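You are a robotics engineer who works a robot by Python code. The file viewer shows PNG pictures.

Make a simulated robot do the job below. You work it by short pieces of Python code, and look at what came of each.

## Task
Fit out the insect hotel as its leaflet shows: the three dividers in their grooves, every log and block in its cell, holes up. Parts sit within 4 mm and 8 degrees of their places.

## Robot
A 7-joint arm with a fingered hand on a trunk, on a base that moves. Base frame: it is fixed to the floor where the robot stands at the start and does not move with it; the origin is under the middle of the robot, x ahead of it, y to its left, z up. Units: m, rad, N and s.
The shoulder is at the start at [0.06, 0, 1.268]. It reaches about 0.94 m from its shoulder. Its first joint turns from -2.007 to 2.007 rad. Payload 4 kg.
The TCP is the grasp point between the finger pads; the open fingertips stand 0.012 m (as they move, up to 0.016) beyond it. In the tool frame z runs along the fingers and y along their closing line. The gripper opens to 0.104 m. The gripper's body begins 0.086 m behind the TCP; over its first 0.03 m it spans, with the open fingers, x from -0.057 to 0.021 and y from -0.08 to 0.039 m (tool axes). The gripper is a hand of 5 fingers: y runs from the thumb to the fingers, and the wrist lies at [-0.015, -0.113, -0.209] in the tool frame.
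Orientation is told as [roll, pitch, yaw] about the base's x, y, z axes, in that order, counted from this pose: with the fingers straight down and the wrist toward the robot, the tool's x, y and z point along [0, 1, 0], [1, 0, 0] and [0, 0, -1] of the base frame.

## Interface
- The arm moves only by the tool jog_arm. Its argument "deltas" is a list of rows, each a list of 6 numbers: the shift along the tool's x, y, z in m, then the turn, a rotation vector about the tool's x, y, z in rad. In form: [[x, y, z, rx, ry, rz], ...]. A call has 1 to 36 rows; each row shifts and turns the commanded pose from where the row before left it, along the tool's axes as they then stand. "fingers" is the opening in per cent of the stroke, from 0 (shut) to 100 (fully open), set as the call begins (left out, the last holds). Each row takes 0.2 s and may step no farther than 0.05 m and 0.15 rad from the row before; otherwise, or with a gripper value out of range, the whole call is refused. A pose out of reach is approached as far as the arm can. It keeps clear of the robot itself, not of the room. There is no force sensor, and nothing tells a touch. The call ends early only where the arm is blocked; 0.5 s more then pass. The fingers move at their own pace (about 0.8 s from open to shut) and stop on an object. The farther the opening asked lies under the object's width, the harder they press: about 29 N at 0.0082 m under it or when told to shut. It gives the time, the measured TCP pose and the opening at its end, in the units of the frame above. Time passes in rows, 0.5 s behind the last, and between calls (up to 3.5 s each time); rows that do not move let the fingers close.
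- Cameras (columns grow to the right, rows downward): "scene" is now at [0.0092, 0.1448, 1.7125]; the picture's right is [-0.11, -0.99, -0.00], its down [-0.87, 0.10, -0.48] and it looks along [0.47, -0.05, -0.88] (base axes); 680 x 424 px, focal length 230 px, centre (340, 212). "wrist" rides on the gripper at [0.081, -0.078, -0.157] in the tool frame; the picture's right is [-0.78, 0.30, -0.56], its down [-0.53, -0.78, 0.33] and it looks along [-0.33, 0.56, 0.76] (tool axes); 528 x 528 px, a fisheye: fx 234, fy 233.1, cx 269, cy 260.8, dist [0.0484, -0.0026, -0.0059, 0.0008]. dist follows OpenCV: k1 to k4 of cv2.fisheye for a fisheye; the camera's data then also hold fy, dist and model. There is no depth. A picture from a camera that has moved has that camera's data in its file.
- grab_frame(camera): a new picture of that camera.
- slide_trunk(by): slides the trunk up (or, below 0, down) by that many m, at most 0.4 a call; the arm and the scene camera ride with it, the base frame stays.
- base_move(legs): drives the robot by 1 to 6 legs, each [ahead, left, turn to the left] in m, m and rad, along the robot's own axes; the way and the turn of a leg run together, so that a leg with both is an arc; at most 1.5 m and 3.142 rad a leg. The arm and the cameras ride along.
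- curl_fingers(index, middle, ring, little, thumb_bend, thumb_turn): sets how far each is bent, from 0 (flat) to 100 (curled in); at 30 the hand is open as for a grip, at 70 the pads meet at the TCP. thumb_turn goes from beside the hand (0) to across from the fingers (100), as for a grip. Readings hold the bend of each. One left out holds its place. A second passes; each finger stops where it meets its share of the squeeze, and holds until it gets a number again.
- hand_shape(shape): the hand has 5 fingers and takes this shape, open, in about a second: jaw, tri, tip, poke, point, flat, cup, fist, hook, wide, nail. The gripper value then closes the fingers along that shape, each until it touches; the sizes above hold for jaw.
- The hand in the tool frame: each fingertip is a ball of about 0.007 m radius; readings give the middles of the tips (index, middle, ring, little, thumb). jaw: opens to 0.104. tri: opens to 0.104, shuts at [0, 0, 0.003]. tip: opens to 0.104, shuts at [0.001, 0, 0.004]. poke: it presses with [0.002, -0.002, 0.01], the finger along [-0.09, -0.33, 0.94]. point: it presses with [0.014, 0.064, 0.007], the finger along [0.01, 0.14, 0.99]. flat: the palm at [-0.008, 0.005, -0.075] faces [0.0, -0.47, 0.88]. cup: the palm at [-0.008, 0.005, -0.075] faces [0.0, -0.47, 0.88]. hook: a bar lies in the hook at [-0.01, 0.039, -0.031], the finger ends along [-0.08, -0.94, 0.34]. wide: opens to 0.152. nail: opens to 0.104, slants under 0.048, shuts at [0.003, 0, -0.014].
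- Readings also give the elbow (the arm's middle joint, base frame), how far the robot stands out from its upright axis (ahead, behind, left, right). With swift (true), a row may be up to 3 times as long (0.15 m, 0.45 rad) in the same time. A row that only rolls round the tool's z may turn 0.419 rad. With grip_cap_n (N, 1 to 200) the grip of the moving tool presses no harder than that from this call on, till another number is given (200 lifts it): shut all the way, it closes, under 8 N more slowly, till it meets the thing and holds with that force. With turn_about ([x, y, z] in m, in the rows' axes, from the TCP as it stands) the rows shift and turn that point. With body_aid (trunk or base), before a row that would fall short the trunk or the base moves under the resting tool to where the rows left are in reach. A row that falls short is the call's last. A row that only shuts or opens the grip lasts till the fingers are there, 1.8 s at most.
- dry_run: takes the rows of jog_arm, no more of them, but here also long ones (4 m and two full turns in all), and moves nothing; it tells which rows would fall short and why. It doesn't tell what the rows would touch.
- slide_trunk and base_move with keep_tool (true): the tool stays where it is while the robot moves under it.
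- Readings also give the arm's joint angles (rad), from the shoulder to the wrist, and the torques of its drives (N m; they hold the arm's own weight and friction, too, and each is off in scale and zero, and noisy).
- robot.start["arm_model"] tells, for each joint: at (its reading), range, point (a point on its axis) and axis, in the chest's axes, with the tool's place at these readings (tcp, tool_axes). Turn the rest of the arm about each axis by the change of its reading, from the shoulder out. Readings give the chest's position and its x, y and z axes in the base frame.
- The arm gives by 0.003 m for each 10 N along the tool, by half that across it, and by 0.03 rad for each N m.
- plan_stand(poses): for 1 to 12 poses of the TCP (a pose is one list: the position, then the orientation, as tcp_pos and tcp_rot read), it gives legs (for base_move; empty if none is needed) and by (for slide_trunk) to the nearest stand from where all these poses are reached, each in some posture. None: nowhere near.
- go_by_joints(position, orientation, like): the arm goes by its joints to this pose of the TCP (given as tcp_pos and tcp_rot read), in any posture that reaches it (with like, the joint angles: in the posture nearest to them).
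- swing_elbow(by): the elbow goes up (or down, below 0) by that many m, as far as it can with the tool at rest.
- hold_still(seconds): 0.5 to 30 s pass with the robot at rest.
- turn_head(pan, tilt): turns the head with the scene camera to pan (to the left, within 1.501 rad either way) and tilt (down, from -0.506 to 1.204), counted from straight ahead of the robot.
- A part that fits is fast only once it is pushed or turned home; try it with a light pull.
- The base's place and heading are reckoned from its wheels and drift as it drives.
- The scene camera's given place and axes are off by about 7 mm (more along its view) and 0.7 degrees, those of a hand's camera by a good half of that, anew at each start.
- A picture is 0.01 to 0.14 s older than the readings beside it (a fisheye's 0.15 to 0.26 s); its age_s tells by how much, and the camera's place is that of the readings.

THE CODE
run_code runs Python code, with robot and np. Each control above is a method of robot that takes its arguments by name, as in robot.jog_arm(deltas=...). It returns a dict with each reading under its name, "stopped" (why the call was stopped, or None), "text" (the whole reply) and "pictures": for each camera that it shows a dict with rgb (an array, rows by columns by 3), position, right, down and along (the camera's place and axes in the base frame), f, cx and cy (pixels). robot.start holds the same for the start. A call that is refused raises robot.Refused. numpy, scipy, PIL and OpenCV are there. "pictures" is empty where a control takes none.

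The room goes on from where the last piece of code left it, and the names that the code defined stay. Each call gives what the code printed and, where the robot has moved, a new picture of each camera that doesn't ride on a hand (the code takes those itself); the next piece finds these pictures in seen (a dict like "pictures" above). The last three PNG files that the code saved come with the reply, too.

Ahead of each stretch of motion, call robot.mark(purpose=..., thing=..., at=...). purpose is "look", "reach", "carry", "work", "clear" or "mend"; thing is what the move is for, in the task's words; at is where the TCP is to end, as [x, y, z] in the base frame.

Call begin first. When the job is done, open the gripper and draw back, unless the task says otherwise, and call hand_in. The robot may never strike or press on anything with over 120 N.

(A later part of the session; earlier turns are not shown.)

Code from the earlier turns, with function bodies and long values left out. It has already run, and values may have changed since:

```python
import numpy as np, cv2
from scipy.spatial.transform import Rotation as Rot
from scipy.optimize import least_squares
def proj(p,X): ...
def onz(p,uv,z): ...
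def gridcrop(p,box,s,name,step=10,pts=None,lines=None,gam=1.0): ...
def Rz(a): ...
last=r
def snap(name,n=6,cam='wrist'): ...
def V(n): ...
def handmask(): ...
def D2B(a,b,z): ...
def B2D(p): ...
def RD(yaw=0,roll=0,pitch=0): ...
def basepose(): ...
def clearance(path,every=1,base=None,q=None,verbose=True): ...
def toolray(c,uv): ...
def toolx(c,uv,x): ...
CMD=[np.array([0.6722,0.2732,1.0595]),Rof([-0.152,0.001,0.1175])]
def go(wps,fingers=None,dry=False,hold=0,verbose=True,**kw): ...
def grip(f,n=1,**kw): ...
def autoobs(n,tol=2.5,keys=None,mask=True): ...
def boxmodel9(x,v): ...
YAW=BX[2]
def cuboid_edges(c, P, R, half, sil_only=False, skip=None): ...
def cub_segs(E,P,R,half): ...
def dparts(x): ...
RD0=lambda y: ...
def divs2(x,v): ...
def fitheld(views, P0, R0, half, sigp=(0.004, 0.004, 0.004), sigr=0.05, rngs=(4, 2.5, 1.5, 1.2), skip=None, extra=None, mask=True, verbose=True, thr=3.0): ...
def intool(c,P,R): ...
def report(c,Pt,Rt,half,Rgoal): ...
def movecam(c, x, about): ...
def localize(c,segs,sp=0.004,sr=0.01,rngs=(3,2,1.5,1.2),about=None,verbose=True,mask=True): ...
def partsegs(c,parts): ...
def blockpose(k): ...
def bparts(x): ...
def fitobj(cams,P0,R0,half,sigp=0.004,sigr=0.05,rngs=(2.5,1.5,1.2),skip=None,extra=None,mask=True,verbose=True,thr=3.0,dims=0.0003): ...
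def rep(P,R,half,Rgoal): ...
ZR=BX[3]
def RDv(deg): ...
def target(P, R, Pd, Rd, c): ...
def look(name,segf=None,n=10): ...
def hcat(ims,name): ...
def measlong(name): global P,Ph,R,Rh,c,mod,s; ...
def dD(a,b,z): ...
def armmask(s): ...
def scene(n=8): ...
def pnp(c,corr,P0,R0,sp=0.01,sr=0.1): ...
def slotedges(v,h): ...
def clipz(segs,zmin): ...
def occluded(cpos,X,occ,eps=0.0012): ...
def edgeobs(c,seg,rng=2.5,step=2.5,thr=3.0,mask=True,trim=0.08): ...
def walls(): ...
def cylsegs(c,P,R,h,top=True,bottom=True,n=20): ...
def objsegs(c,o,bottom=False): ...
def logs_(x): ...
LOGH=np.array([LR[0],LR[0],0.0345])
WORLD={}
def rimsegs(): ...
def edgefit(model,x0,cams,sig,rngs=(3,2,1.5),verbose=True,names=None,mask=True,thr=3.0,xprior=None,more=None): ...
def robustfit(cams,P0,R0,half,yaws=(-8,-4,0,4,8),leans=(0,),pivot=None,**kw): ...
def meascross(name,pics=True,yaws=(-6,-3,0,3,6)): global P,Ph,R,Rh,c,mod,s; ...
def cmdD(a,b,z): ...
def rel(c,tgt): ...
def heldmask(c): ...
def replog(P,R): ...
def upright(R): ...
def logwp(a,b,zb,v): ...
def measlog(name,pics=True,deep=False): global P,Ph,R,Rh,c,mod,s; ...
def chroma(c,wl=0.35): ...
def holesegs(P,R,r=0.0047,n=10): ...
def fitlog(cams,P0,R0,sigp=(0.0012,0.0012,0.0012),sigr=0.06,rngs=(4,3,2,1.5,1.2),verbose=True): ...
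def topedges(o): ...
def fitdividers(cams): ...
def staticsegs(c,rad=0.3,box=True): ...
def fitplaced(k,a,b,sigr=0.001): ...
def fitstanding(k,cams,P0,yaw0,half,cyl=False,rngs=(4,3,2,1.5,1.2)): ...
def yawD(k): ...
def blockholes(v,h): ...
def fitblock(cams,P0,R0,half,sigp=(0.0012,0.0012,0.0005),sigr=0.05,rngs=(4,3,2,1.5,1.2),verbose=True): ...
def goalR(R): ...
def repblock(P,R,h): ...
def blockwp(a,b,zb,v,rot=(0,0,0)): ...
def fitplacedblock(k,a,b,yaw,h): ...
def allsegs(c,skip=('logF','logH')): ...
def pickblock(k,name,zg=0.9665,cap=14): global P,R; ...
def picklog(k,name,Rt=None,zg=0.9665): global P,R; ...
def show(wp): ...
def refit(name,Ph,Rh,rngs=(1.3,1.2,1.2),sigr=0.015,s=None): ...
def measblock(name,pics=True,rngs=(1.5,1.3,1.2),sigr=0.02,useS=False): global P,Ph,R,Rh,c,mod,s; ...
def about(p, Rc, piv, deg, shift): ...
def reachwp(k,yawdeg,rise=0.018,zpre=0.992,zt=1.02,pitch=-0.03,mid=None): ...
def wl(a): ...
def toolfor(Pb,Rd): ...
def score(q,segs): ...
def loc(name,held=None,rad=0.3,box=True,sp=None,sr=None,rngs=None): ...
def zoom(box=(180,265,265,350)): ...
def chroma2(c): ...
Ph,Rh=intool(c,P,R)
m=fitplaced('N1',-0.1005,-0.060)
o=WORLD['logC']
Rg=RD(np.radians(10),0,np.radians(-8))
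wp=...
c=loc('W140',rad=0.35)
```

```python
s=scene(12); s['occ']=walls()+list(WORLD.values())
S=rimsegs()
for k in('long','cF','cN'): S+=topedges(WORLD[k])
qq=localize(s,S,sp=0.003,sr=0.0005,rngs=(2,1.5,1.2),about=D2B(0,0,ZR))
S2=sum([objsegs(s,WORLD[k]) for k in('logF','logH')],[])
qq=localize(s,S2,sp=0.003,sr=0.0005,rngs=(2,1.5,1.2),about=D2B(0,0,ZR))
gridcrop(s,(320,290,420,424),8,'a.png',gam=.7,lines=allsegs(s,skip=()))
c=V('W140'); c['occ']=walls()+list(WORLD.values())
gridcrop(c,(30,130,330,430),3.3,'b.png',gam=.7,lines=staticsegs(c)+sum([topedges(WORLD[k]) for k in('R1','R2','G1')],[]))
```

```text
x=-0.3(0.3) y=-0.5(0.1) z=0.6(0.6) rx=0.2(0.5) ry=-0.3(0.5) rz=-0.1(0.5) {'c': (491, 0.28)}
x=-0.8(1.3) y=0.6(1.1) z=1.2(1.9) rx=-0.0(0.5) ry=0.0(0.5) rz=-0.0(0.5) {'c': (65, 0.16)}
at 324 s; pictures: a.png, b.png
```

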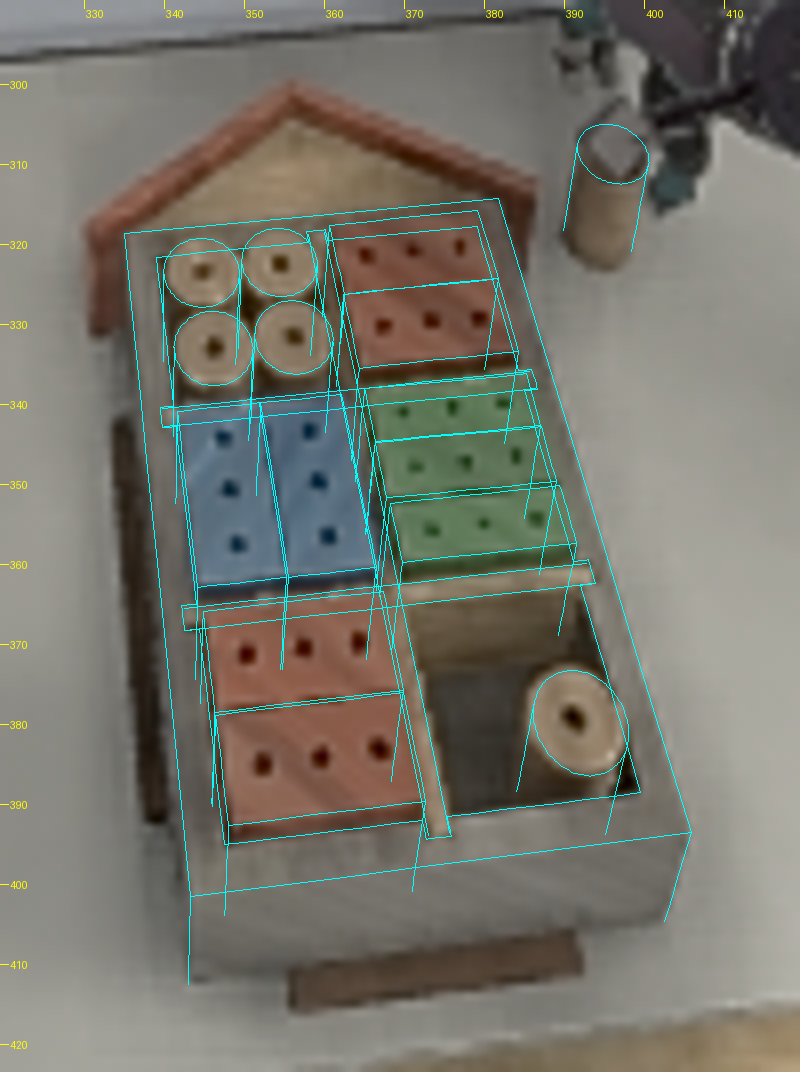

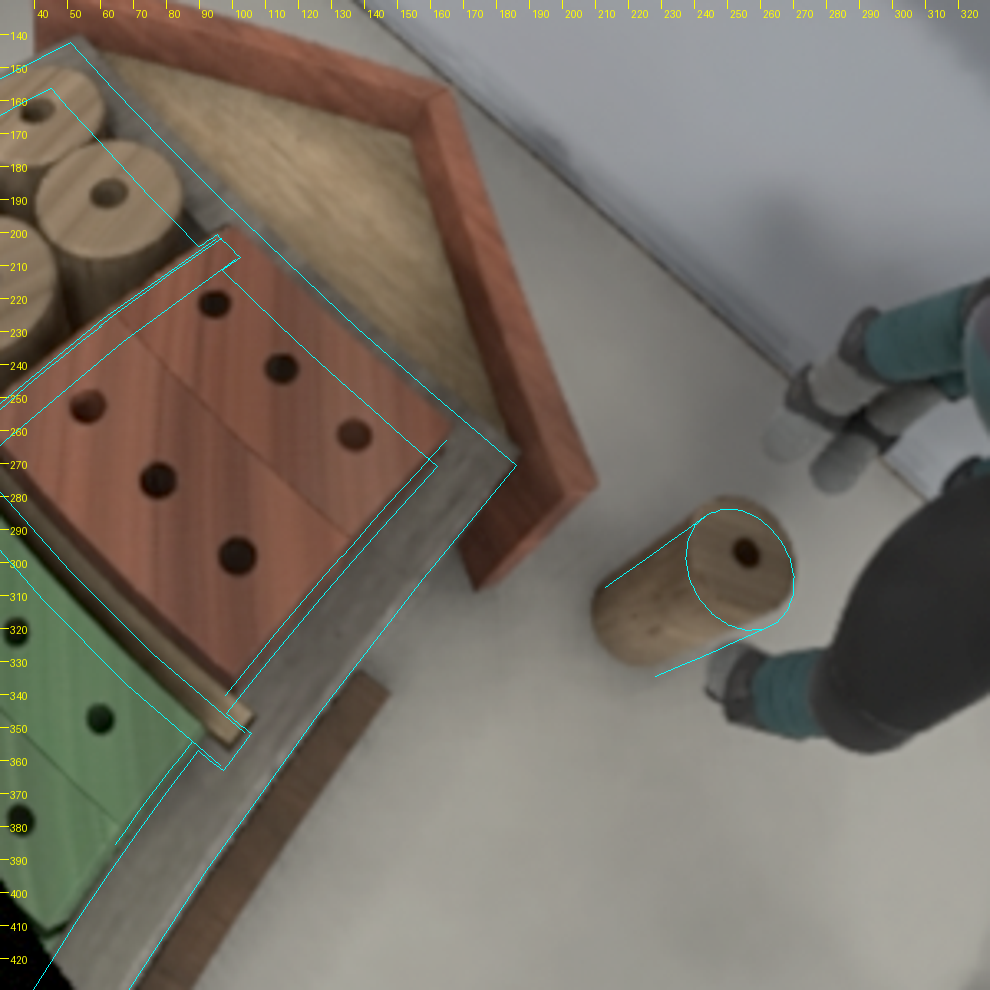

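```python
from scipy.ndimage import gaussian_filter
SEATED=['L1','L2','L3','L4','R1','R2','B1','B2','G1','G2','G3','R3','R4']
def holes(k):
    o=WORLD[k]; top=o[0].copy(); top[2]=0.9788
    return [top] if len(o)>3 else [top+o[1][:,0]*x for x in(-0.022,0,0.022)]
def findhole(c,X,sr=7):
    uv=proj(c,X)[0]; d=np.linalg.norm(X-c['position']); rp=0.0036*234/d
    if not(12<uv[0]<515 and 12<uv[1]<515) or np.hypot(uv[0]-269,uv[1]-261)>250: return None
    if 'g_' not in c: c['g_']=np.log(c['rgb'].astype(float).mean(2)+6)
    u0,v0=int(round(uv[0])),int(round(uv[1])); W=sr+12
    if min(u0,v0)<W or max(u0,v0)>527-W: return None
    g=c['g_'][v0-W:v0+W+1,u0-W:u0+W+1]; dg=gaussian_filter(g,rp*0.55)-gaussian_filter(g,rp*1.5)
    sub=dg[12:-12,12:-12]; j,i=np.unravel_index(sub.argmin(),sub.shape)
    if sub[j,i]>-0.12 or j in(0,2*sr) or i in(0,2*sr): return None
    f=lambda a,b,c_:0.5*(a-c_)/(a-2*b+c_)
    return np.array([u0-sr+i+f(*sub[j,i-1:i+2]),v0-sr+j+f(*sub[j-1:j+2,i])])
def holeobs(c,keys,sr=7):
    m=np.maximum(heldmask(c),handmask(c) if False else 0); ob=[]
    for k in keys:
        for X in holes(k):
            if occluded(c['position'],np.array([X+[0,0,0.002]]),[w for w in c['occ']])[0]: continue
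            uv=findhole(c,X,sr)
            if uv is not None and not m[int(uv[1]),int(uv[0])]: ob.append((k,X,uv))
    return ob
def holeloc(c):
    ob=holeobs(c,SEATED)
    if len(ob)<4: return None
    X=np.array([o[1] for o in ob]); U=np.array([o[2] for o in ob]); ab=c['tt']
    def f(x): return np.r_[((proj(c,(X-ab)@Rot.from_rotvec(x[3:]).as_matrix().T+ab+x[:3])-U)/0.7).ravel(),x/np.array([.003,.003,.0015,.003,.003,.003])]
    r=least_squares(f,np.zeros(6),loss='cauchy',f_scale=2.0,x_scale=1e-3); e=np.linalg.norm(f(r.x)[:-6].reshape(-1,2),axis=1)*0.7
    print('holes',len(ob),'med',np.median(e).round(2),end=' | '); return movecam(c,r.x,ab)
def loc(name,held=None,rad=0.3,box=True,sp=None,sr=None,rngs=None):
    c=V(name); c['occ']=walls()+list(WORLD.values())
    if held is not None:
        Ph,Rh,h=held[:3]; c['occ']=c['occ']+[(c['tt']+c['RR']@Ph,c['RR']@Rh,h+0.003)+tuple(held[3:])]
    S=staticsegs(c,rad,box); best=None; c2=holeloc(c)
    cands=[(c,0.0015,0.002,(2.5,1.5,1.2)),(c,0.002,0.003,(6,4,2.5,1.5,1.2))]
    if c2 is not None: print((((c2['tt']-c['tt'])@Rz(YAW))*1e3).round(1),end=' '); cands=[(c2,0.0006,0.0015,(1.5,1.2))]+cands[:1]
    for i,(c0,sp_,sr_,rg) in enumerate(cands):
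        q=localize(c0,S,sp=sp_,sr=sr_,rngs=rg,about=c['tt'],verbose=False); sc=score(q,S)*(1.15 if c2 is not None and i==0 else 1)
        print('loc',round(sc),(((q['tt']-c['tt'])@Rz(YAW))*1e3).round(1),end=' | ')
        if best is None or sc>best[0]: best=(sc,q)
    print(); q=best[1]; q['occ']=walls()+list(WORLD.values()); return q
for n in ['W139','W138','W137','W135','W140']: c=loc(n)
gridcrop(c,(30,130,330,430),3.3,'b.png',gam=.7,lines=staticsegs(c)+sum([topedges(WORLD[k]) for k in('R1','R2','G1')],[]))
```

```text
holes 11 med 0.38 | [ 0.2 -1.6 -0.4] loc 210 [ 0.5 -2.5  1.2] | loc 182 [ 0.5 -2.7  1.3] | 
holes 13 med 0.41 | [ 0.2 -1.1  1.5] loc 144 [-0.1 -1.9  2.9] | loc 151 [-0.4 -2.2  3.4] | 
holes 15 med 0.35 | [ 0.7 -0.6  0.1] loc 220 [ 1.6 -1.2  0.9] | loc 191 [ 1.6 -1.2  1. ] | 
holes 27 med 0.53 | [-1.1 -2.1 -1.1] loc 288 [-1.2 -2.6 -0.9] | loc 257 [-1.7 -2.9 -0.3] | 
holes 9 med 0.45 | [-3.7 -0.6 -1.8] loc 201 [-4.6 -0.3 -0.4] | loc 131 [-1.2 -0.4 -1.9] |
at 324 s; pictures: b.png
```

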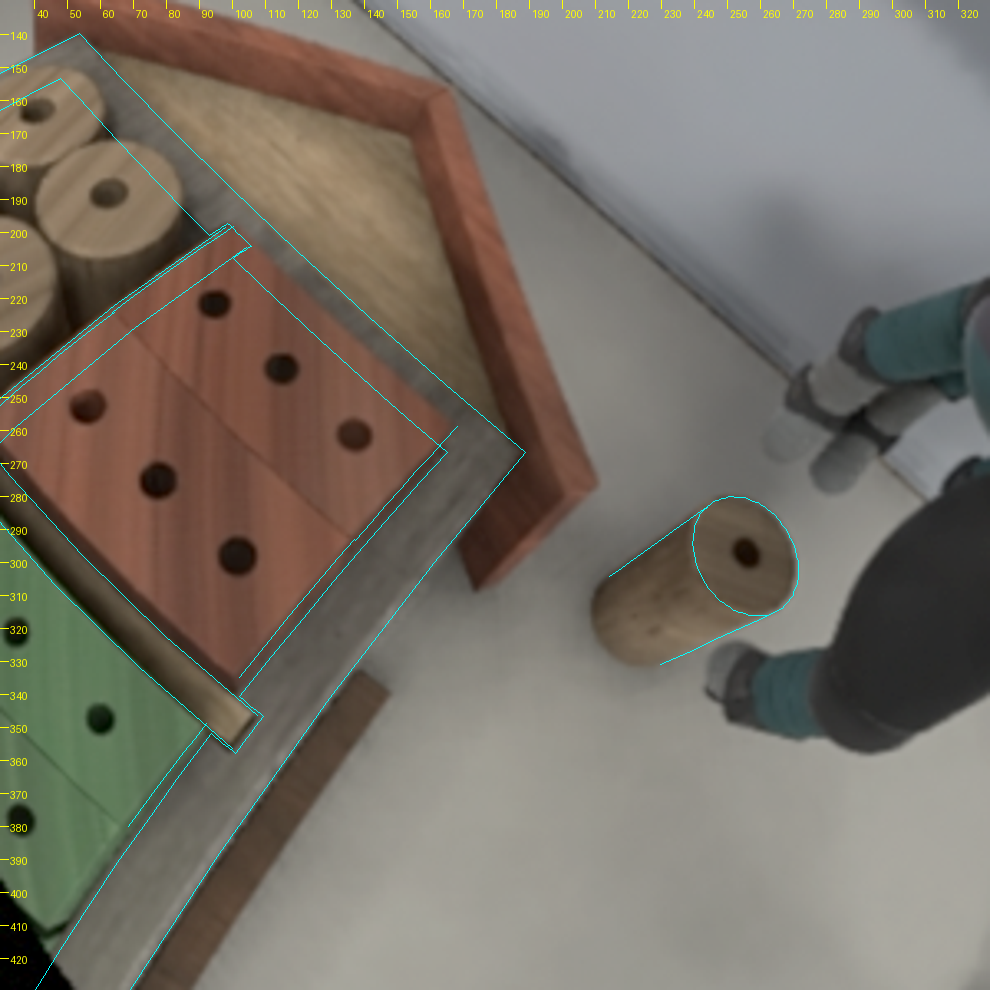

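```python
picklog('logC','W141',zg=0.9642)
assert 0.026<last['finger_gap']<0.038 and abs(Ph[0])<0.005
p0=CMD[0].copy()
h=logwp(-0.068,-0.035,0.986,0.02); h=(h[0]-(CMD[0]-c['tt'])+dD(0.5,2,0.5),h[1],h[2])
wp=[(p0+dD(-4,-2,14),CMD[1],0.015),(p0+dD(-75,-8,45),CMD[1]),(D2B(-0.005,-0.15,1.048),h[1]),(h[0]+dD(18,-45,4),h[1]),h]
show(wp); assert np.linalg.norm(B2D(h[0])-[-0.068,-0.033,1.051])<0.012
q=clearance(go(wp,dry=True))
```

```text
log at [ 151.7 -155.2  932.8] was [ 151.4 -155.8  933. ]
t 326.7 gap 0.0296 bend [59.0, 61.0, 97.0, 98.0, 57.0, 100.0] tips [[0.0093, 0.0213, 0.0036], [-0.0089, 0.0191, 0.0041], [0.0003, -0.0248, 0.0031]] D [ 155.6 -156.2  964.4] None
holes 8 med 0.66 | [-0.5 -0.4 -1.4] loc 268 [-1.  -0.3 -1.1] | loc 247 [-1.  -0.3 -0.2] | 
a=0.9(0.2) b=2.2(0.1) z=-0.1(0.2) ra=-29.1(2.3) rb=-27.8(3.0) {'W': (94, 0.23)}
log top [152.6, -153.1, 967.2] bottom [154.5, -155.1, 898.2]
true tool [ 154.4 -155.6  962.7] in tool [ 0.0016 -0.0049  0.0296]
[ 153.2 -155.7  976.8] [ 0.5 -6.3 10. ]
[  82.2 -161.7 1007.8] [ 0.5 -6.3 10. ]
[  -5. -150. 1048.] [ 2.4 -4.8  9.9]
[ -47.8  -80.4 1054.9] [ 2.4 -4.8  9.9]
[ -65.8  -35.4 1050.9] [ 2.4 -4.8  9.9]
11 every row is in reach
{'shelf': (0.041, 0, 1)} ik err 0.0 q end [ 1.37  0.84  1.09  2.46  0.41 -0.41 -1.26] elbow D [-0.36 -0.25  1.5 ]
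at 327 s; pictures: scene
```

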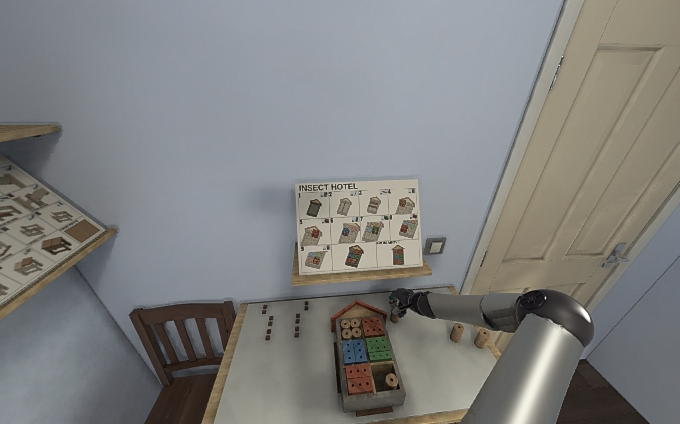

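```python
robot.mark(purpose='carry',thing='log',at=[float(v) for v in D2B(-0.063,-0.0595,0.992)])
go(wp)
measlog('W142')
ob=holeobs(c,['N1'],sr=5); print([(B2D(onz(c,o[2],0.9788))*1e3).round(1) for o in ob])
```

```text
t 329.4 D [ -67.9  -36.3 1049.7] err mm [-2.1 -0.9 -1.2] deg [-0.03 -0.4  -0.29] gap 0.0264 
 q [1.384, 0.853, 1.098, 2.468, 0.398, -0.422, -1.265] tau [-0.38, -10.7, 4.05, -1.3, -0.26, -0.31, 0.03] elbow [-0.37 -0.26  1.5 ]
holes 23 med 0.46 | [ 0.2 -2.8  0.6] loc 291 [ 1.5 -2.6  0.2] | loc 242 [ 1.9 -2.5 -0.1] | 
a=-1.0(0.2) b=0.6(0.1) z=-0.1(0.2) ra=5.2(2.8) rb=-19.8(3.1) {'W': (92, 0.29), 'S': (7, 0.38)}
log top [-69.5, -35.4, 1054.8] bottom [-68.4, -35.6, 985.8]
in tool [ 0.0024 -0.0051  0.0297] [ 0.035  0.104 -0.994] tool D [ -66.9  -38.4 1050.3] cmd [ -65.8  -35.4 1050.9] gap 0.0264
[array([-97. , -56.8, 978.8])]
at 329 s; pictures: scene, a.png
```

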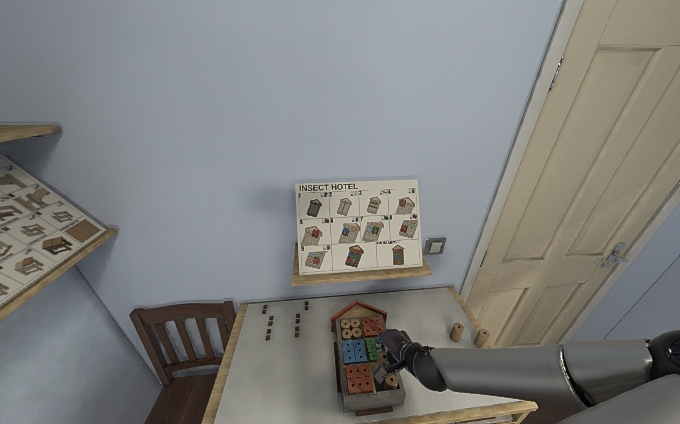

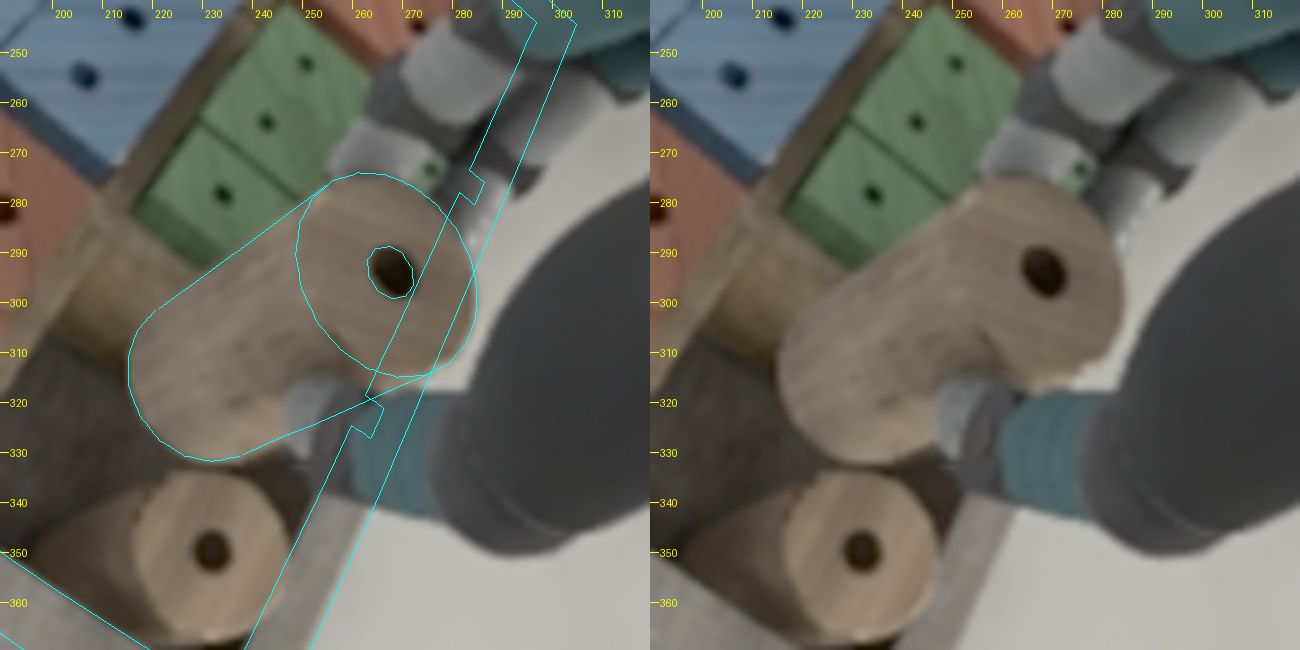

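```python
WORLD['N1']=(D2B(-0.097,-0.0568,0.9445),np.eye(3),LOGH,'cyl')
wp=[logwp(-0.0668,-0.033,0.972,0.01),logwp(-0.0668,-0.034,0.945,0.012),logwp(-0.0700,-0.0455,0.9335,0.006),logwp(-0.0645,-0.054,0.9325,0.005),logwp(-0.0625,-0.0608,0.9322,0.004)]
show(wp); go(wp); measlog('W143',deep=True)
ob=holeobs(c,['N1'],sr=7); print([(B2D(onz(c,o[2],0.9788))*1e3).round(1) for o in ob])
```

```text
[ -63.2  -33.  1037.1] [ 2.6 -3.9  9.9]
[ -63.2  -34.  1010.1] [ 2.6 -3.9  9.9]
[-66.4 -45.5 998.6] [ 2.6 -3.9  9.9]
[-60.9 -54.  997.6] [ 2.6 -3.9  9.9]
[-58.9 -60.8 997.3] [ 2.6 -3.9  9.9]
t 332.4 D [-60.  -61.  996.9] err mm [-1.1 -0.2 -0.4] deg [-0.01 -0.01 -0.29] gap 0.0271 
 q [1.367, 1.058, 0.955, 2.374, 0.291, -0.449, -1.367] tau [0.65, -13.15, 4.9, -0.28, -0.33, -0.18, -0.07] elbow [-0.35 -0.29  1.44]
holes 27 med 0.46 | [-1.2 -2.   0.2] loc 347 [-0.1 -2.1 -0.4] | loc 318 [ 0.2 -2.2 -1.2] | 
a=0.0(0.1) b=0.0(0.1) z=0.0(0.1) ra=11.4(3.0) rb=2.0(3.6) {'W': (82, 0.45)}
log top [-62.8, -59.6, 1001.3] bottom [-63.3, -58.4, 932.3]
in tool [ 0.0028 -0.0051  0.0297] [ 0.023  0.104 -0.994] tool D [-60.3 -62.7 996.8] cmd [-58.9 -60.8 997.3] gap 0.0271
[array([-101.2,  -59.9,  978.8])]
at 332 s; pictures: scene, a.png
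```

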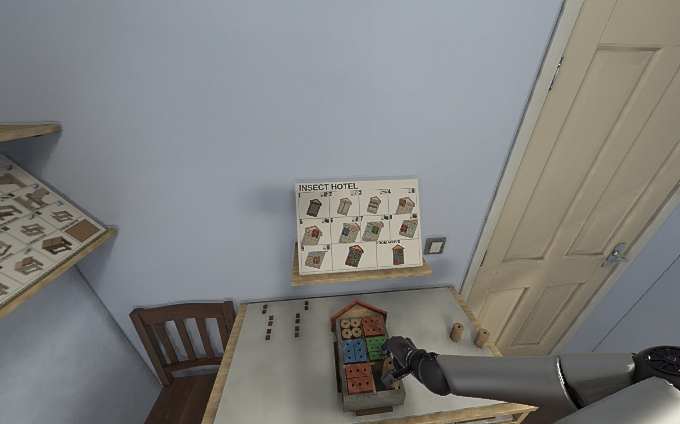

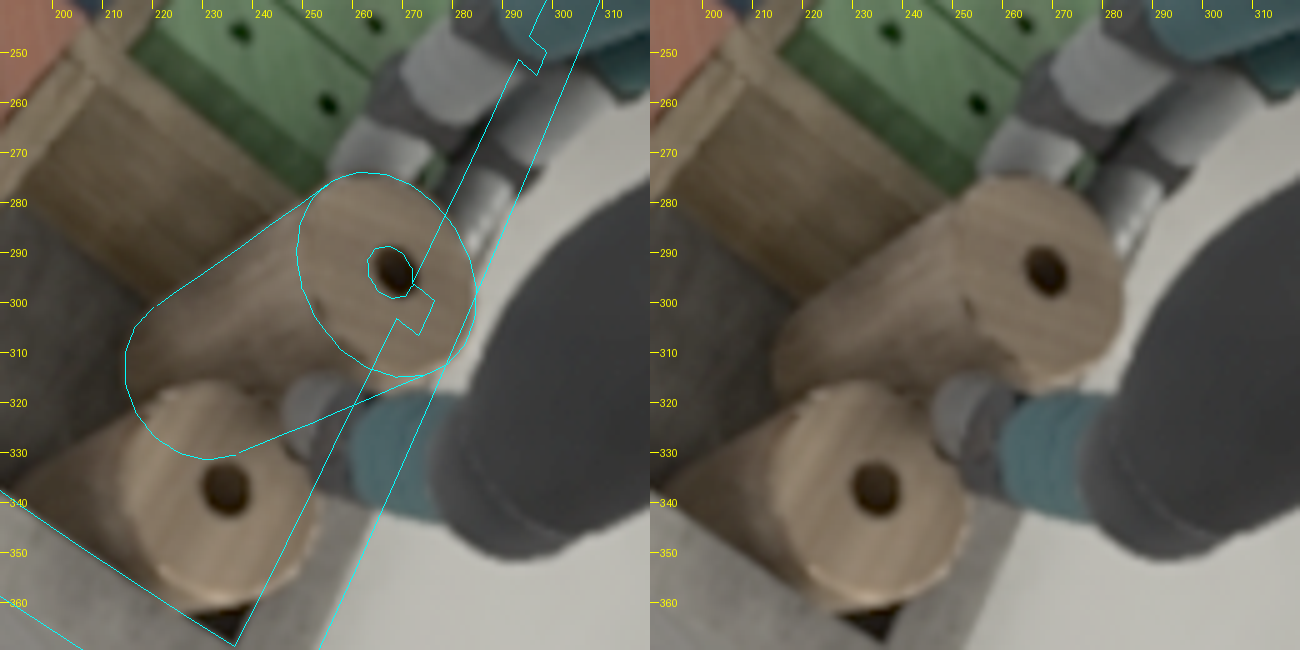

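```python
WORLD['N1']=(D2B(-0.1007,-0.0599,0.9445),np.eye(3),LOGH,'cyl')
robot.mark(purpose='clear',thing='log',at=[float(v) for v in CMD[0]+[0,0,0.02]])
grip(39)
snap('W144',8); c=loc('W144'); WORLD['N2']=(D2B(-0.063,-0.0595,0.9445),np.eye(3),LOGH,'cyl'); m=fitplaced('N2',-0.063,-0.0595)
ob=holeobs(c,['N1','N2'],sr=7); print([(o[0],(B2D(onz(c,o[2],0.9788))*1e3).round(1)) for o in ob])
hcat([gridcrop(c,(190,240,320,370),5,'t.png',gam=.6,lines=m+rimsegs()),gridcrop(c,(190,240,320,370),5,'t.png',gam=.6)],'a.png')
```

```text
t 333.9 gap 0.0402 bend [54.0, 54.0, 95.0, 97.0, 55.0, 100.0] tips [[0.0093, 0.0277, 0.0039], [-0.0095, 0.0267, 0.0042], [-0.0007, -0.0277, 0.0029]] D [-59.9 -61.  997.1] None
holes 27 med 0.55 | [-1.1 -2.1  0.4] loc 369 [ 0.  -2.2 -0.5] | loc 337 [ 0.3 -2.2 -1. ] | 
N2 log top [-63.1, -56.8, 978.3] bottom [-63.1, -56.8, 909.3]
[('N1', array([-101.2,  -59.6,  978.8])), ('N2', array([-63.9, -57. , 978.8]))]
at 334 s; pictures: scene, a.png
```

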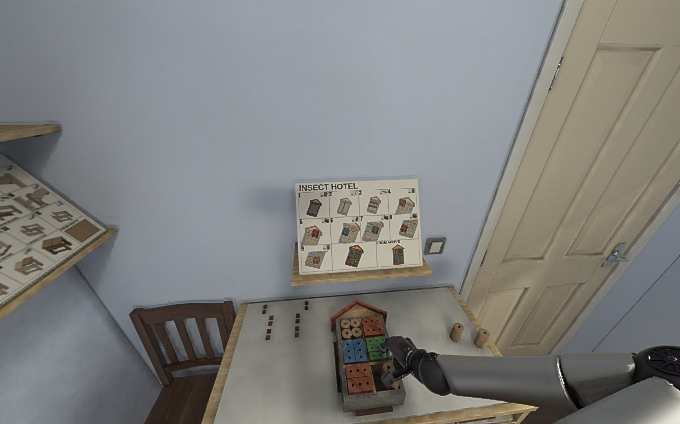

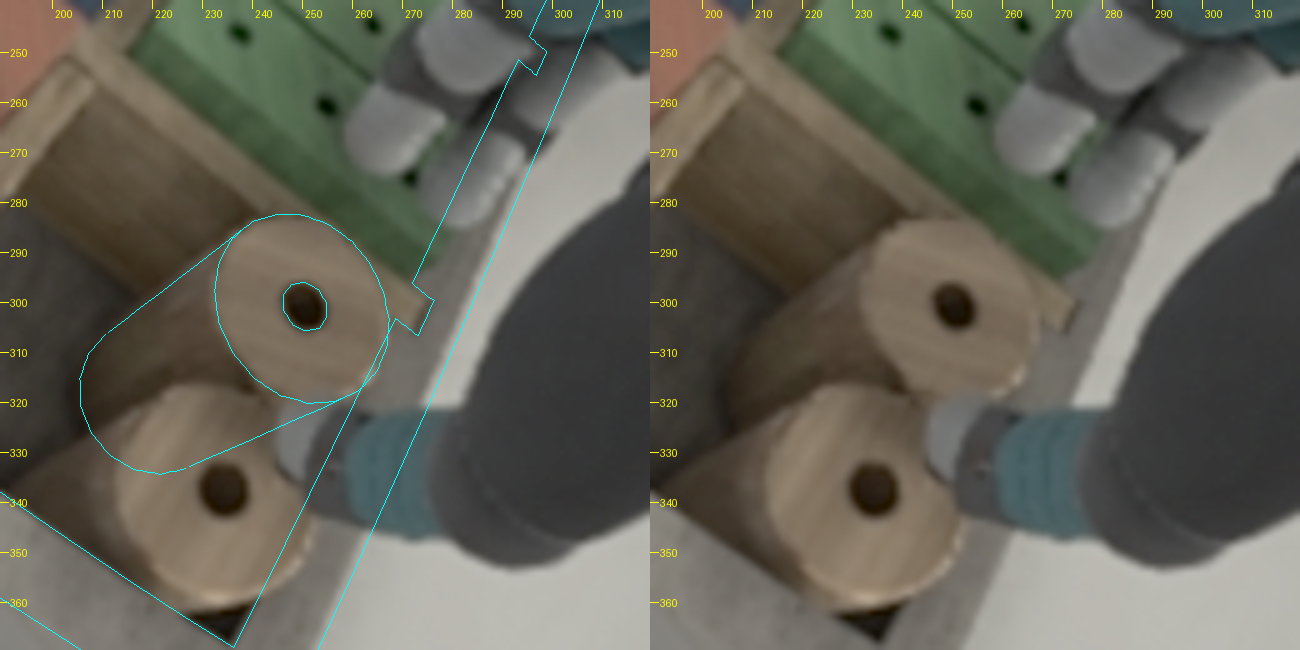

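```python
WORLD['N2']=(D2B(-0.0635,-0.0569,0.9445),np.eye(3),LOGH,'cyl')
wp=reachwp('logF',12,rise=0.016,zpre=0.99,zt=1.014,pitch=-0.02); show(wp)
q=clearance(go(wp,dry=True))
robot.mark(purpose='reach',thing='log',at=[float(v) for v in np.r_[WORLD['logF'][0][:2],0.9665]])
go(wp,fingers=49)
snap('W145',8); c=loc('W145',rad=0.35)
print((B2D(c['tt'])*1e3).round(1))
gridcrop(c,(30,130,330,430),3.3,'a.png',gam=.7,lines=staticsegs(c))
```

```text
[ -58.9  -60.8 1013.3] [ 2.6 -3.9  9.9]
[  47.4 -350.3 1008. ] [-0.1  0.6 12. ]
[  51.6 -361.6  990. ] [-0.1  0.6 12. ]
11 every row is in reach
{} ik err 0.0 q end [ 1.21  1.11  0.58  1.36  0.22  0.49 -1.38] elbow D [-0.3  -0.29  1.42]
t 337.2 D [  47.9 -362.6  988.4] err mm [-3.7 -1.1 -1.6] deg [ 0.05 -0.52 -0.12] gap 0.0487 
 q [1.229, 1.114, 0.597, 1.382, 0.215, 0.469, -1.398] tau [0.65, -21.3, 4.78, -4.21, 0.48, -0.2, -0.05] elbow [-0.31 -0.29  1.42]
loc 48 [-0.  -1.7 -0.3] | loc 54 [ 0.4 -1.8 -0.4] | 
[  48.9 -363.8  988.5]
at 337 s; pictures: scene, a.png
```

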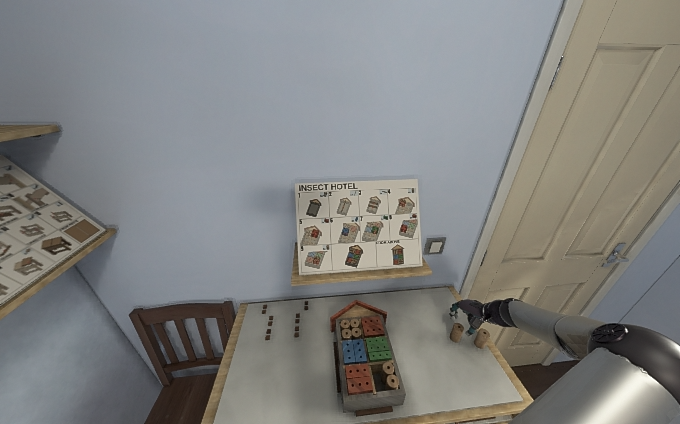

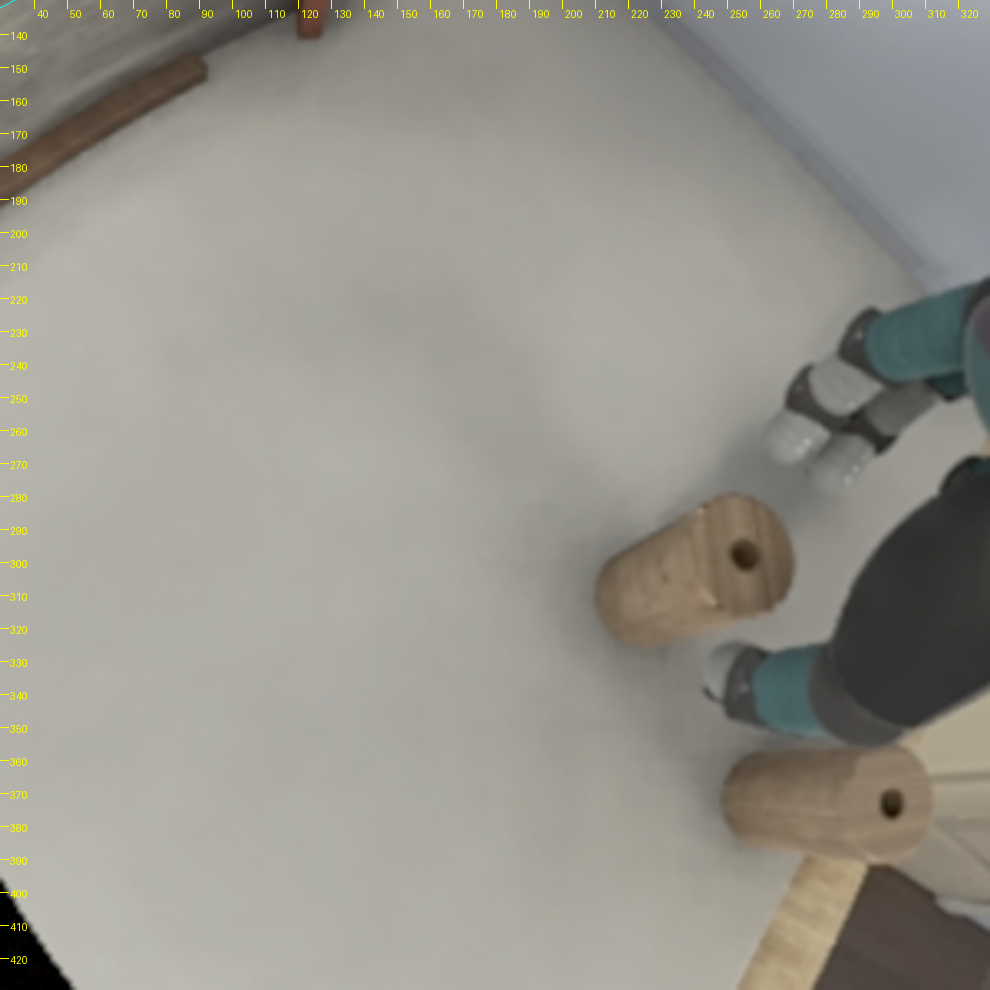

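```python
picklog('logF','W146')
assert 0.026<last['finger_gap']<0.038 and abs(Ph[0])<0.005
p0=CMD[0].copy()
h=logwp(-0.0835,-0.0245,0.986,0.02); h=(h[0]-(CMD[0]-c['tt'])+dD(0.5,3,0.5),h[1],h[2])
wp=[(p0+dD(-1,2,18),CMD[1],0.02),(p0+dD(-20,50,72),CMD[1]),(D2B(-0.045,-0.14,1.059),h[1]),(h[0]+dD(8,-35,4),h[1]),h]
show(wp); assert np.linalg.norm(B2D(h[0])-[-0.0835,-0.022,1.054])<0.012
q=clearance(go(wp,dry=True))
robot.mark(purpose='carry',thing='log',at=[float(v) for v in D2B(-0.063,-0.0225,0.994)])
go(wp)
measlog('W147')
ob=holeobs(c,['N1','N2'],sr=5); print([(o[0],(B2D(onz(c,o[2],0.9788))*1e3).round(1)) for o in ob])
```

```text
log at [  51.6 -361.5  932.8] was [  51.6 -361.6  933. ]
t 339.7 gap 0.0289 bend [58.0, 58.0, 97.0, 98.0, 58.0, 100.0] tips [[0.0085, 0.0207, 0.0043], [-0.0089, 0.0224, 0.0036], [-0.0001, -0.0222, 0.0022]] D [  51.  -360.7  967.4] None
loc 29 [-1.6 -0.1  0.1] | loc 31 [-1.9 -0.9  0.4] | 
a=-1.6(0.2) b=-1.1(0.1) z=-0.2(0.2) ra=-10.1(2.3) rb=-9.1(2.8) {'W': (87, 0.25)}
log top [50.0, -362.6, 967.1] bottom [50.6, -363.3, 898.1]
true tool [  49.4 -361.2  968.1] in tool [-0.0019 -0.0006  0.0355]
[  52.7 -357.1  986. ] [-0.1  0.6 12. ]
[  33.7 -309.1 1040. ] [-0.1  0.6 12. ]
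[ -45. -140. 1059.] [ 0.6  1.  12. ]
[ -75.6  -55.1 1060.5] [ 0.6  1.  12. ]
[ -83.6  -20.1 1056.5] [ 0.6  1.  12. ]
13 every row is in reach
{} ik err 0.0 q end [ 1.23  0.62  1.02  2.47  0.49 -0.28 -1.16] elbow D [-0.35 -0.19  1.55]
t 342.9 D [ -88.1  -19.6 1057.1] err mm [-4.5  0.5  0.6] deg [ 0.34 -0.44 -0.27] gap 0.0298 
 q [1.258, 0.63, 1.052, 2.485, 0.489, -0.297, -1.169] tau [-0.35, -9.06, 2.67, -2.31, -0.16, -0.39, 0.03] elbow [-0.35 -0.2   1.55]
holes 22 med 0.38 | [ 0.1 -1.4 -0.2] loc 206 [ 1.1 -1.4 -1.3] | loc 178 [ 1.1 -1.6 -0.9] | 
a=1.0(0.2) b=-0.5(0.1) z=0.3(0.3) ra=30.9(2.4) rb=21.6(2.7) {'W': (89, 0.3), 'S': (8, 0.3)}
log top [-85.0, -22.9, 1055.3] bottom [-86.8, -20.7, 986.3]
in tool [-0.0014 -0.0002  0.0351] [-0.024  0.038 -0.999] tool D [ -86.6  -21.  1055.9] cmd [ -83.6  -20.1 1056.5] gap 0.0298
[('N1', array([-101.1,  -59.3,  978.8]))]
at 343 s; pictures: scene, a.png
```

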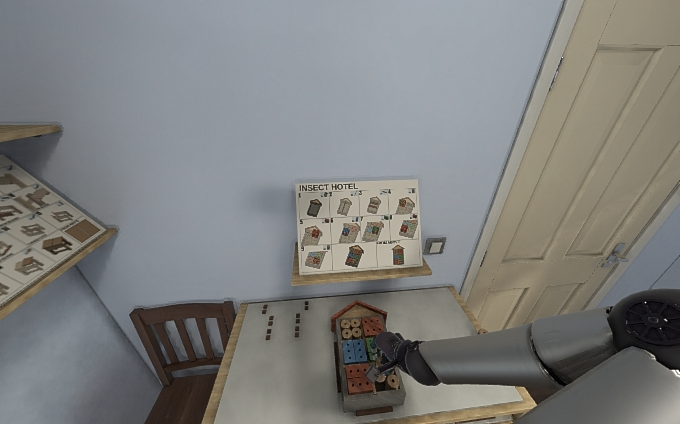

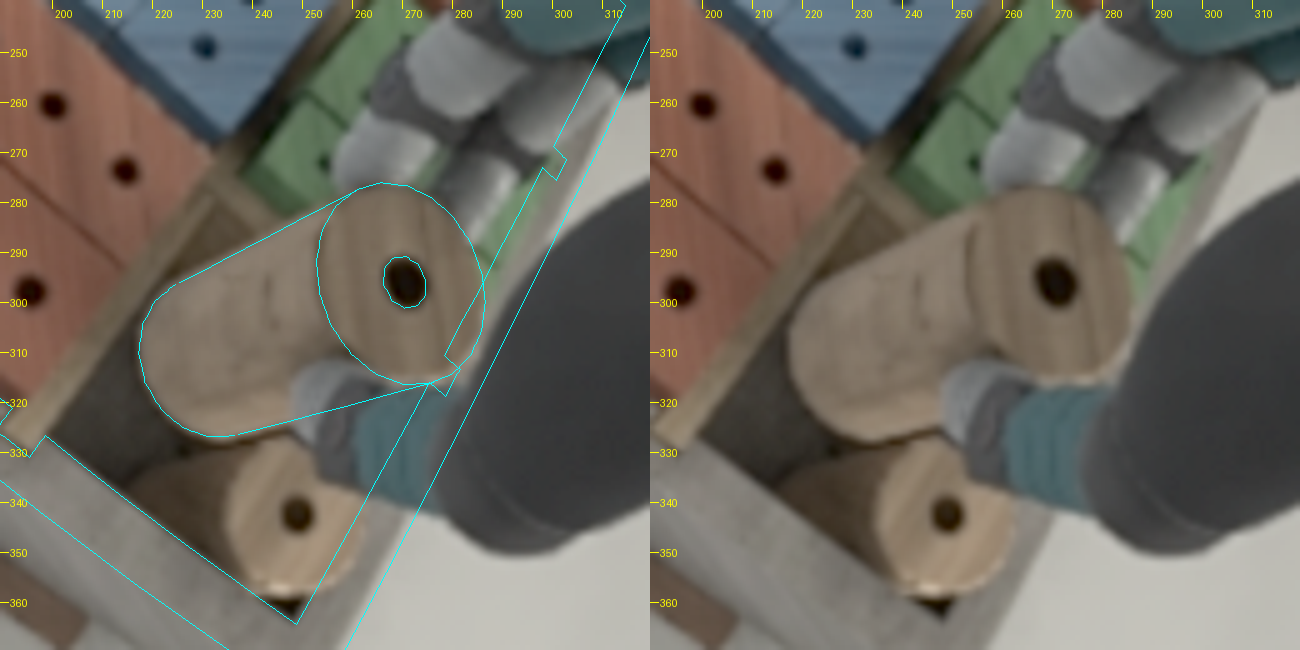

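```python
wp=[logwp(-0.0842,-0.0248,0.981,0.005),logwp(-0.0840,-0.0252,0.9715,0.005)]
show(wp); go(wp); measlog('W148')
```

```text
[ -82.8  -22.  1051.1] [-1.4 -0.3 12. ]
[ -82.6  -22.4 1041.6] [-1.4 -0.3 12. ]
t 345.0 D [ -85.8  -22.3 1041.3] err mm [-3.2  0.1 -0.3] deg [ 0.28 -0.19 -0.37] gap 0.0298 
 q [1.216, 0.721, 1.004, 2.492, 0.429, -0.414, -1.185] tau [0.62, -10.03, 2.94, -2.04, -0.36, -0.26, -0.04] elbow [-0.33 -0.21  1.53]
holes 22 med 0.4 | [ 0.1 -0.3 -0.1] loc 208 [ 1.2 -0.5 -0.7] | loc 187 [ 1.4 -0.4 -0.8] | 
a=-0.4(0.2) b=0.2(0.1) z=0.4(0.3) ra=-1.5(2.6) rb=-3.7(2.8) {'W': (89, 0.35), 'S': (9, 0.44)}
log top [-83.1, -24.5, 1040.5] bottom [-83.3, -24.6, 971.5]
in tool [-0.0012 -0.0004  0.0348] [-0.022  0.035 -0.999] tool D [ -84.4  -22.8 1040.7] cmd [ -82.6  -22.4 1041.6] gap 0.0298
at 345 s; pictures: scene, a.png
```

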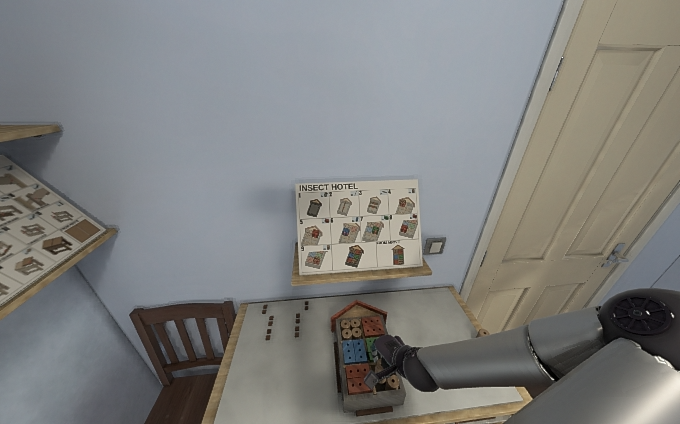

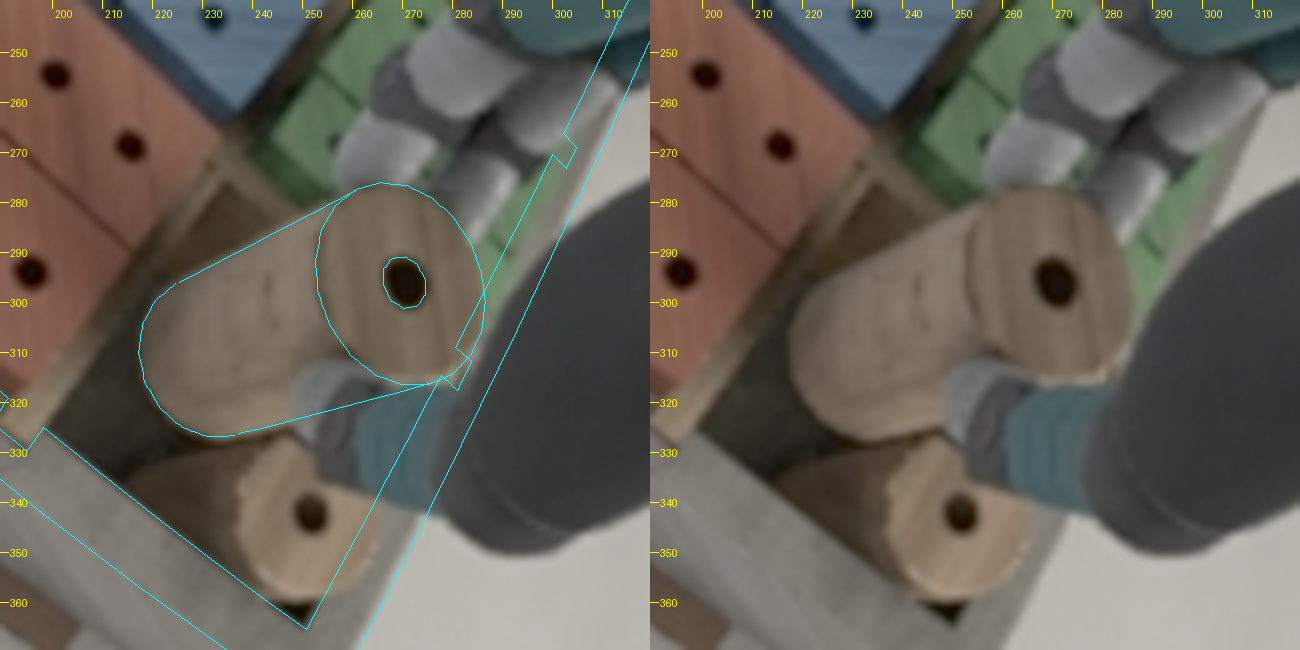

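```python
wp=[logwp(-0.0830,-0.0250,0.945,0.012),logwp(-0.0705,-0.0260,0.929,0.007),logwp(-0.0622,-0.0205,0.9255,0.005)]
show(wp); go(wp); measlog('W149',deep=True)
ob=holeobs(c,['N1','N2'],sr=5); print([(o[0],(B2D(onz(c,o[2],0.9788))*1e3).round(1)) for o in ob])
```

```text
[ -82.5  -22.9 1015.1] [-1.4 -0.5 12. ]
[-70.  -23.9 999.1] [-1.4 -0.5 12. ]
[-61.7 -18.4 995.6] [-1.4 -0.5 12. ]
t 347.2 D [-64.6 -19.7 994.8] err mm [-2.9 -1.3 -0.8] deg [ 0.16 -0.35 -0.26] gap 0.0297 
 q [1.101, 0.955, 0.888, 2.41, 0.356, -0.564, -1.241] tau [-0.42, -12.38, 3.78, -0.74, -0.49, -0.44, 0.03] elbow [-0.29 -0.25  1.47]
holes 23 med 0.6 | [-0.3 -1.7 -0. ] loc 306 [ 0.1 -1.8  1. ] | loc 234 [ 0.3 -2.1  0.2] | 
a=0.2(0.1) b=-0.7(0.1) z=-0.0(0.1) ra=1.5(3.6) rb=2.1(3.1) {'W': (73, 0.34)}
log top [-62.7, -23.7, 995.7] bottom [-62.8, -23.9, 926.7]
in tool [-0.0018 -0.0004  0.0348] [-0.023  0.037 -0.999] tool D [-64.2 -21.3 995.9] cmd [-61.7 -18.4 995.6] gap 0.0297
[('N1', array([-100.6,  -60.1,  978.8]))]
at 347 s; pictures: scene, a.png
```

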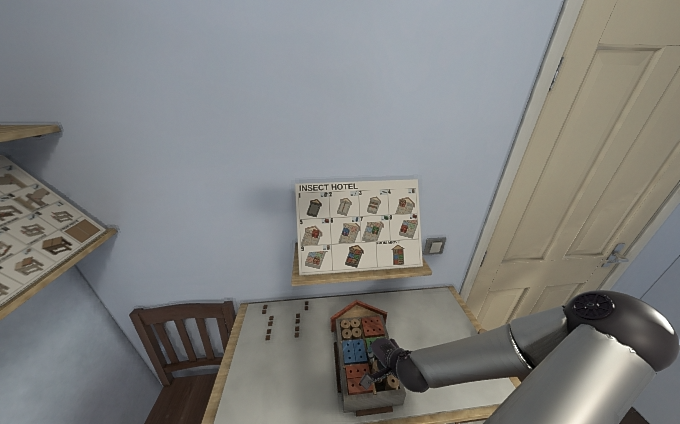

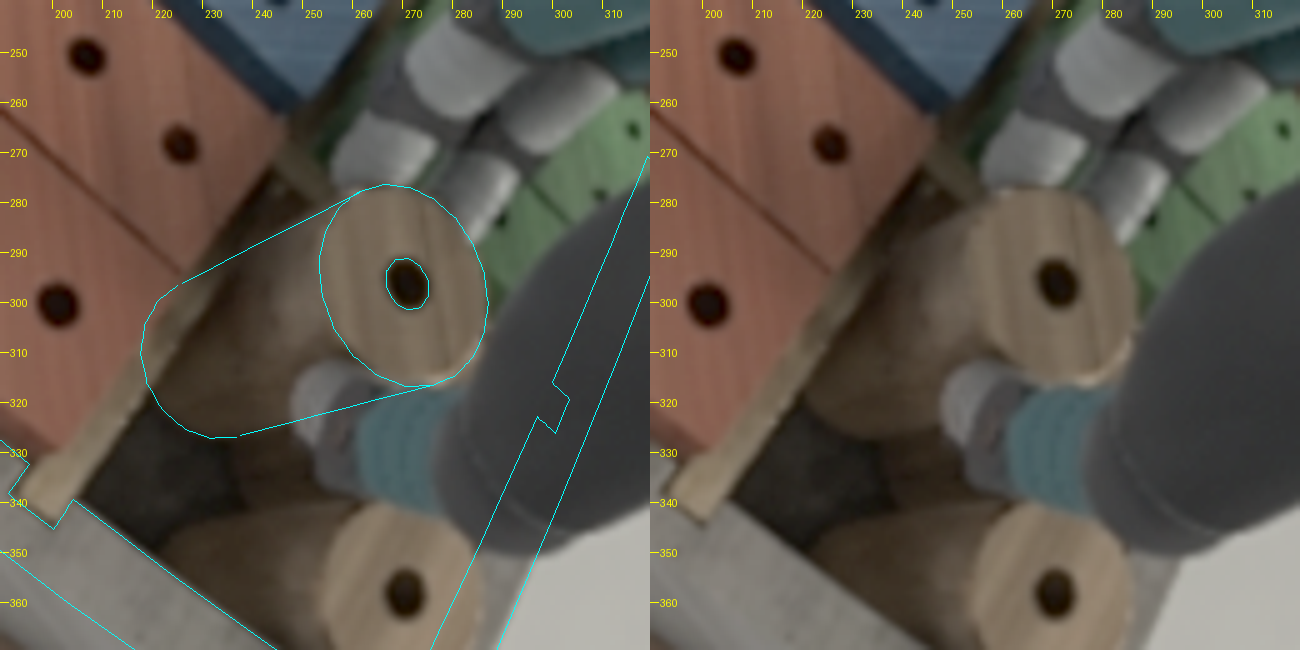

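```python
robot.mark(purpose='clear',thing='log',at=[float(v) for v in CMD[0]+[0,0,0.02]])
grip(39)
snap('W150',8); c=loc('W150'); WORLD['N3']=(D2B(-0.063,-0.023,0.9445),np.eye(3),LOGH,'cyl'); m=fitplaced('N3',-0.063,-0.023)
ob=holeobs(c,['N1','N2','N3'],sr=7); print([(o[0],(B2D(onz(c,o[2],0.9788))*1e3).round(1)) for o in ob])
hcat([gridcrop(c,(190,250,320,380),5,'t.png',gam=.6,lines=m+rimsegs()),gridcrop(c,(190,250,320,380),5,'t.png',gam=.6)],'a.png')
```

```text
t 348.7 gap 0.0404 bend [55.0, 55.0, 96.0, 98.0, 54.0, 100.0] tips [[0.0094, 0.0268, 0.0037], [-0.0092, 0.0273, 0.0039], [0.0001, -0.0277, 0.003]] D [-64.3 -19.4 995. ] None
holes 24 med 0.61 | [ 0.2 -1.2 -0. ] loc 300 [ 1.  -1.4  0.3] | loc 255 [ 1.1 -1.7  0.2] | 
N3 log top [-61.2, -23.6, 978.0] bottom [-61.3, -23.6, 909.0]
[('N1', array([-100.6,  -60.3,  978.8])), ('N3', array([-61.8, -23.2, 978.8]))]
at 349 s; pictures: scene, a.png
```

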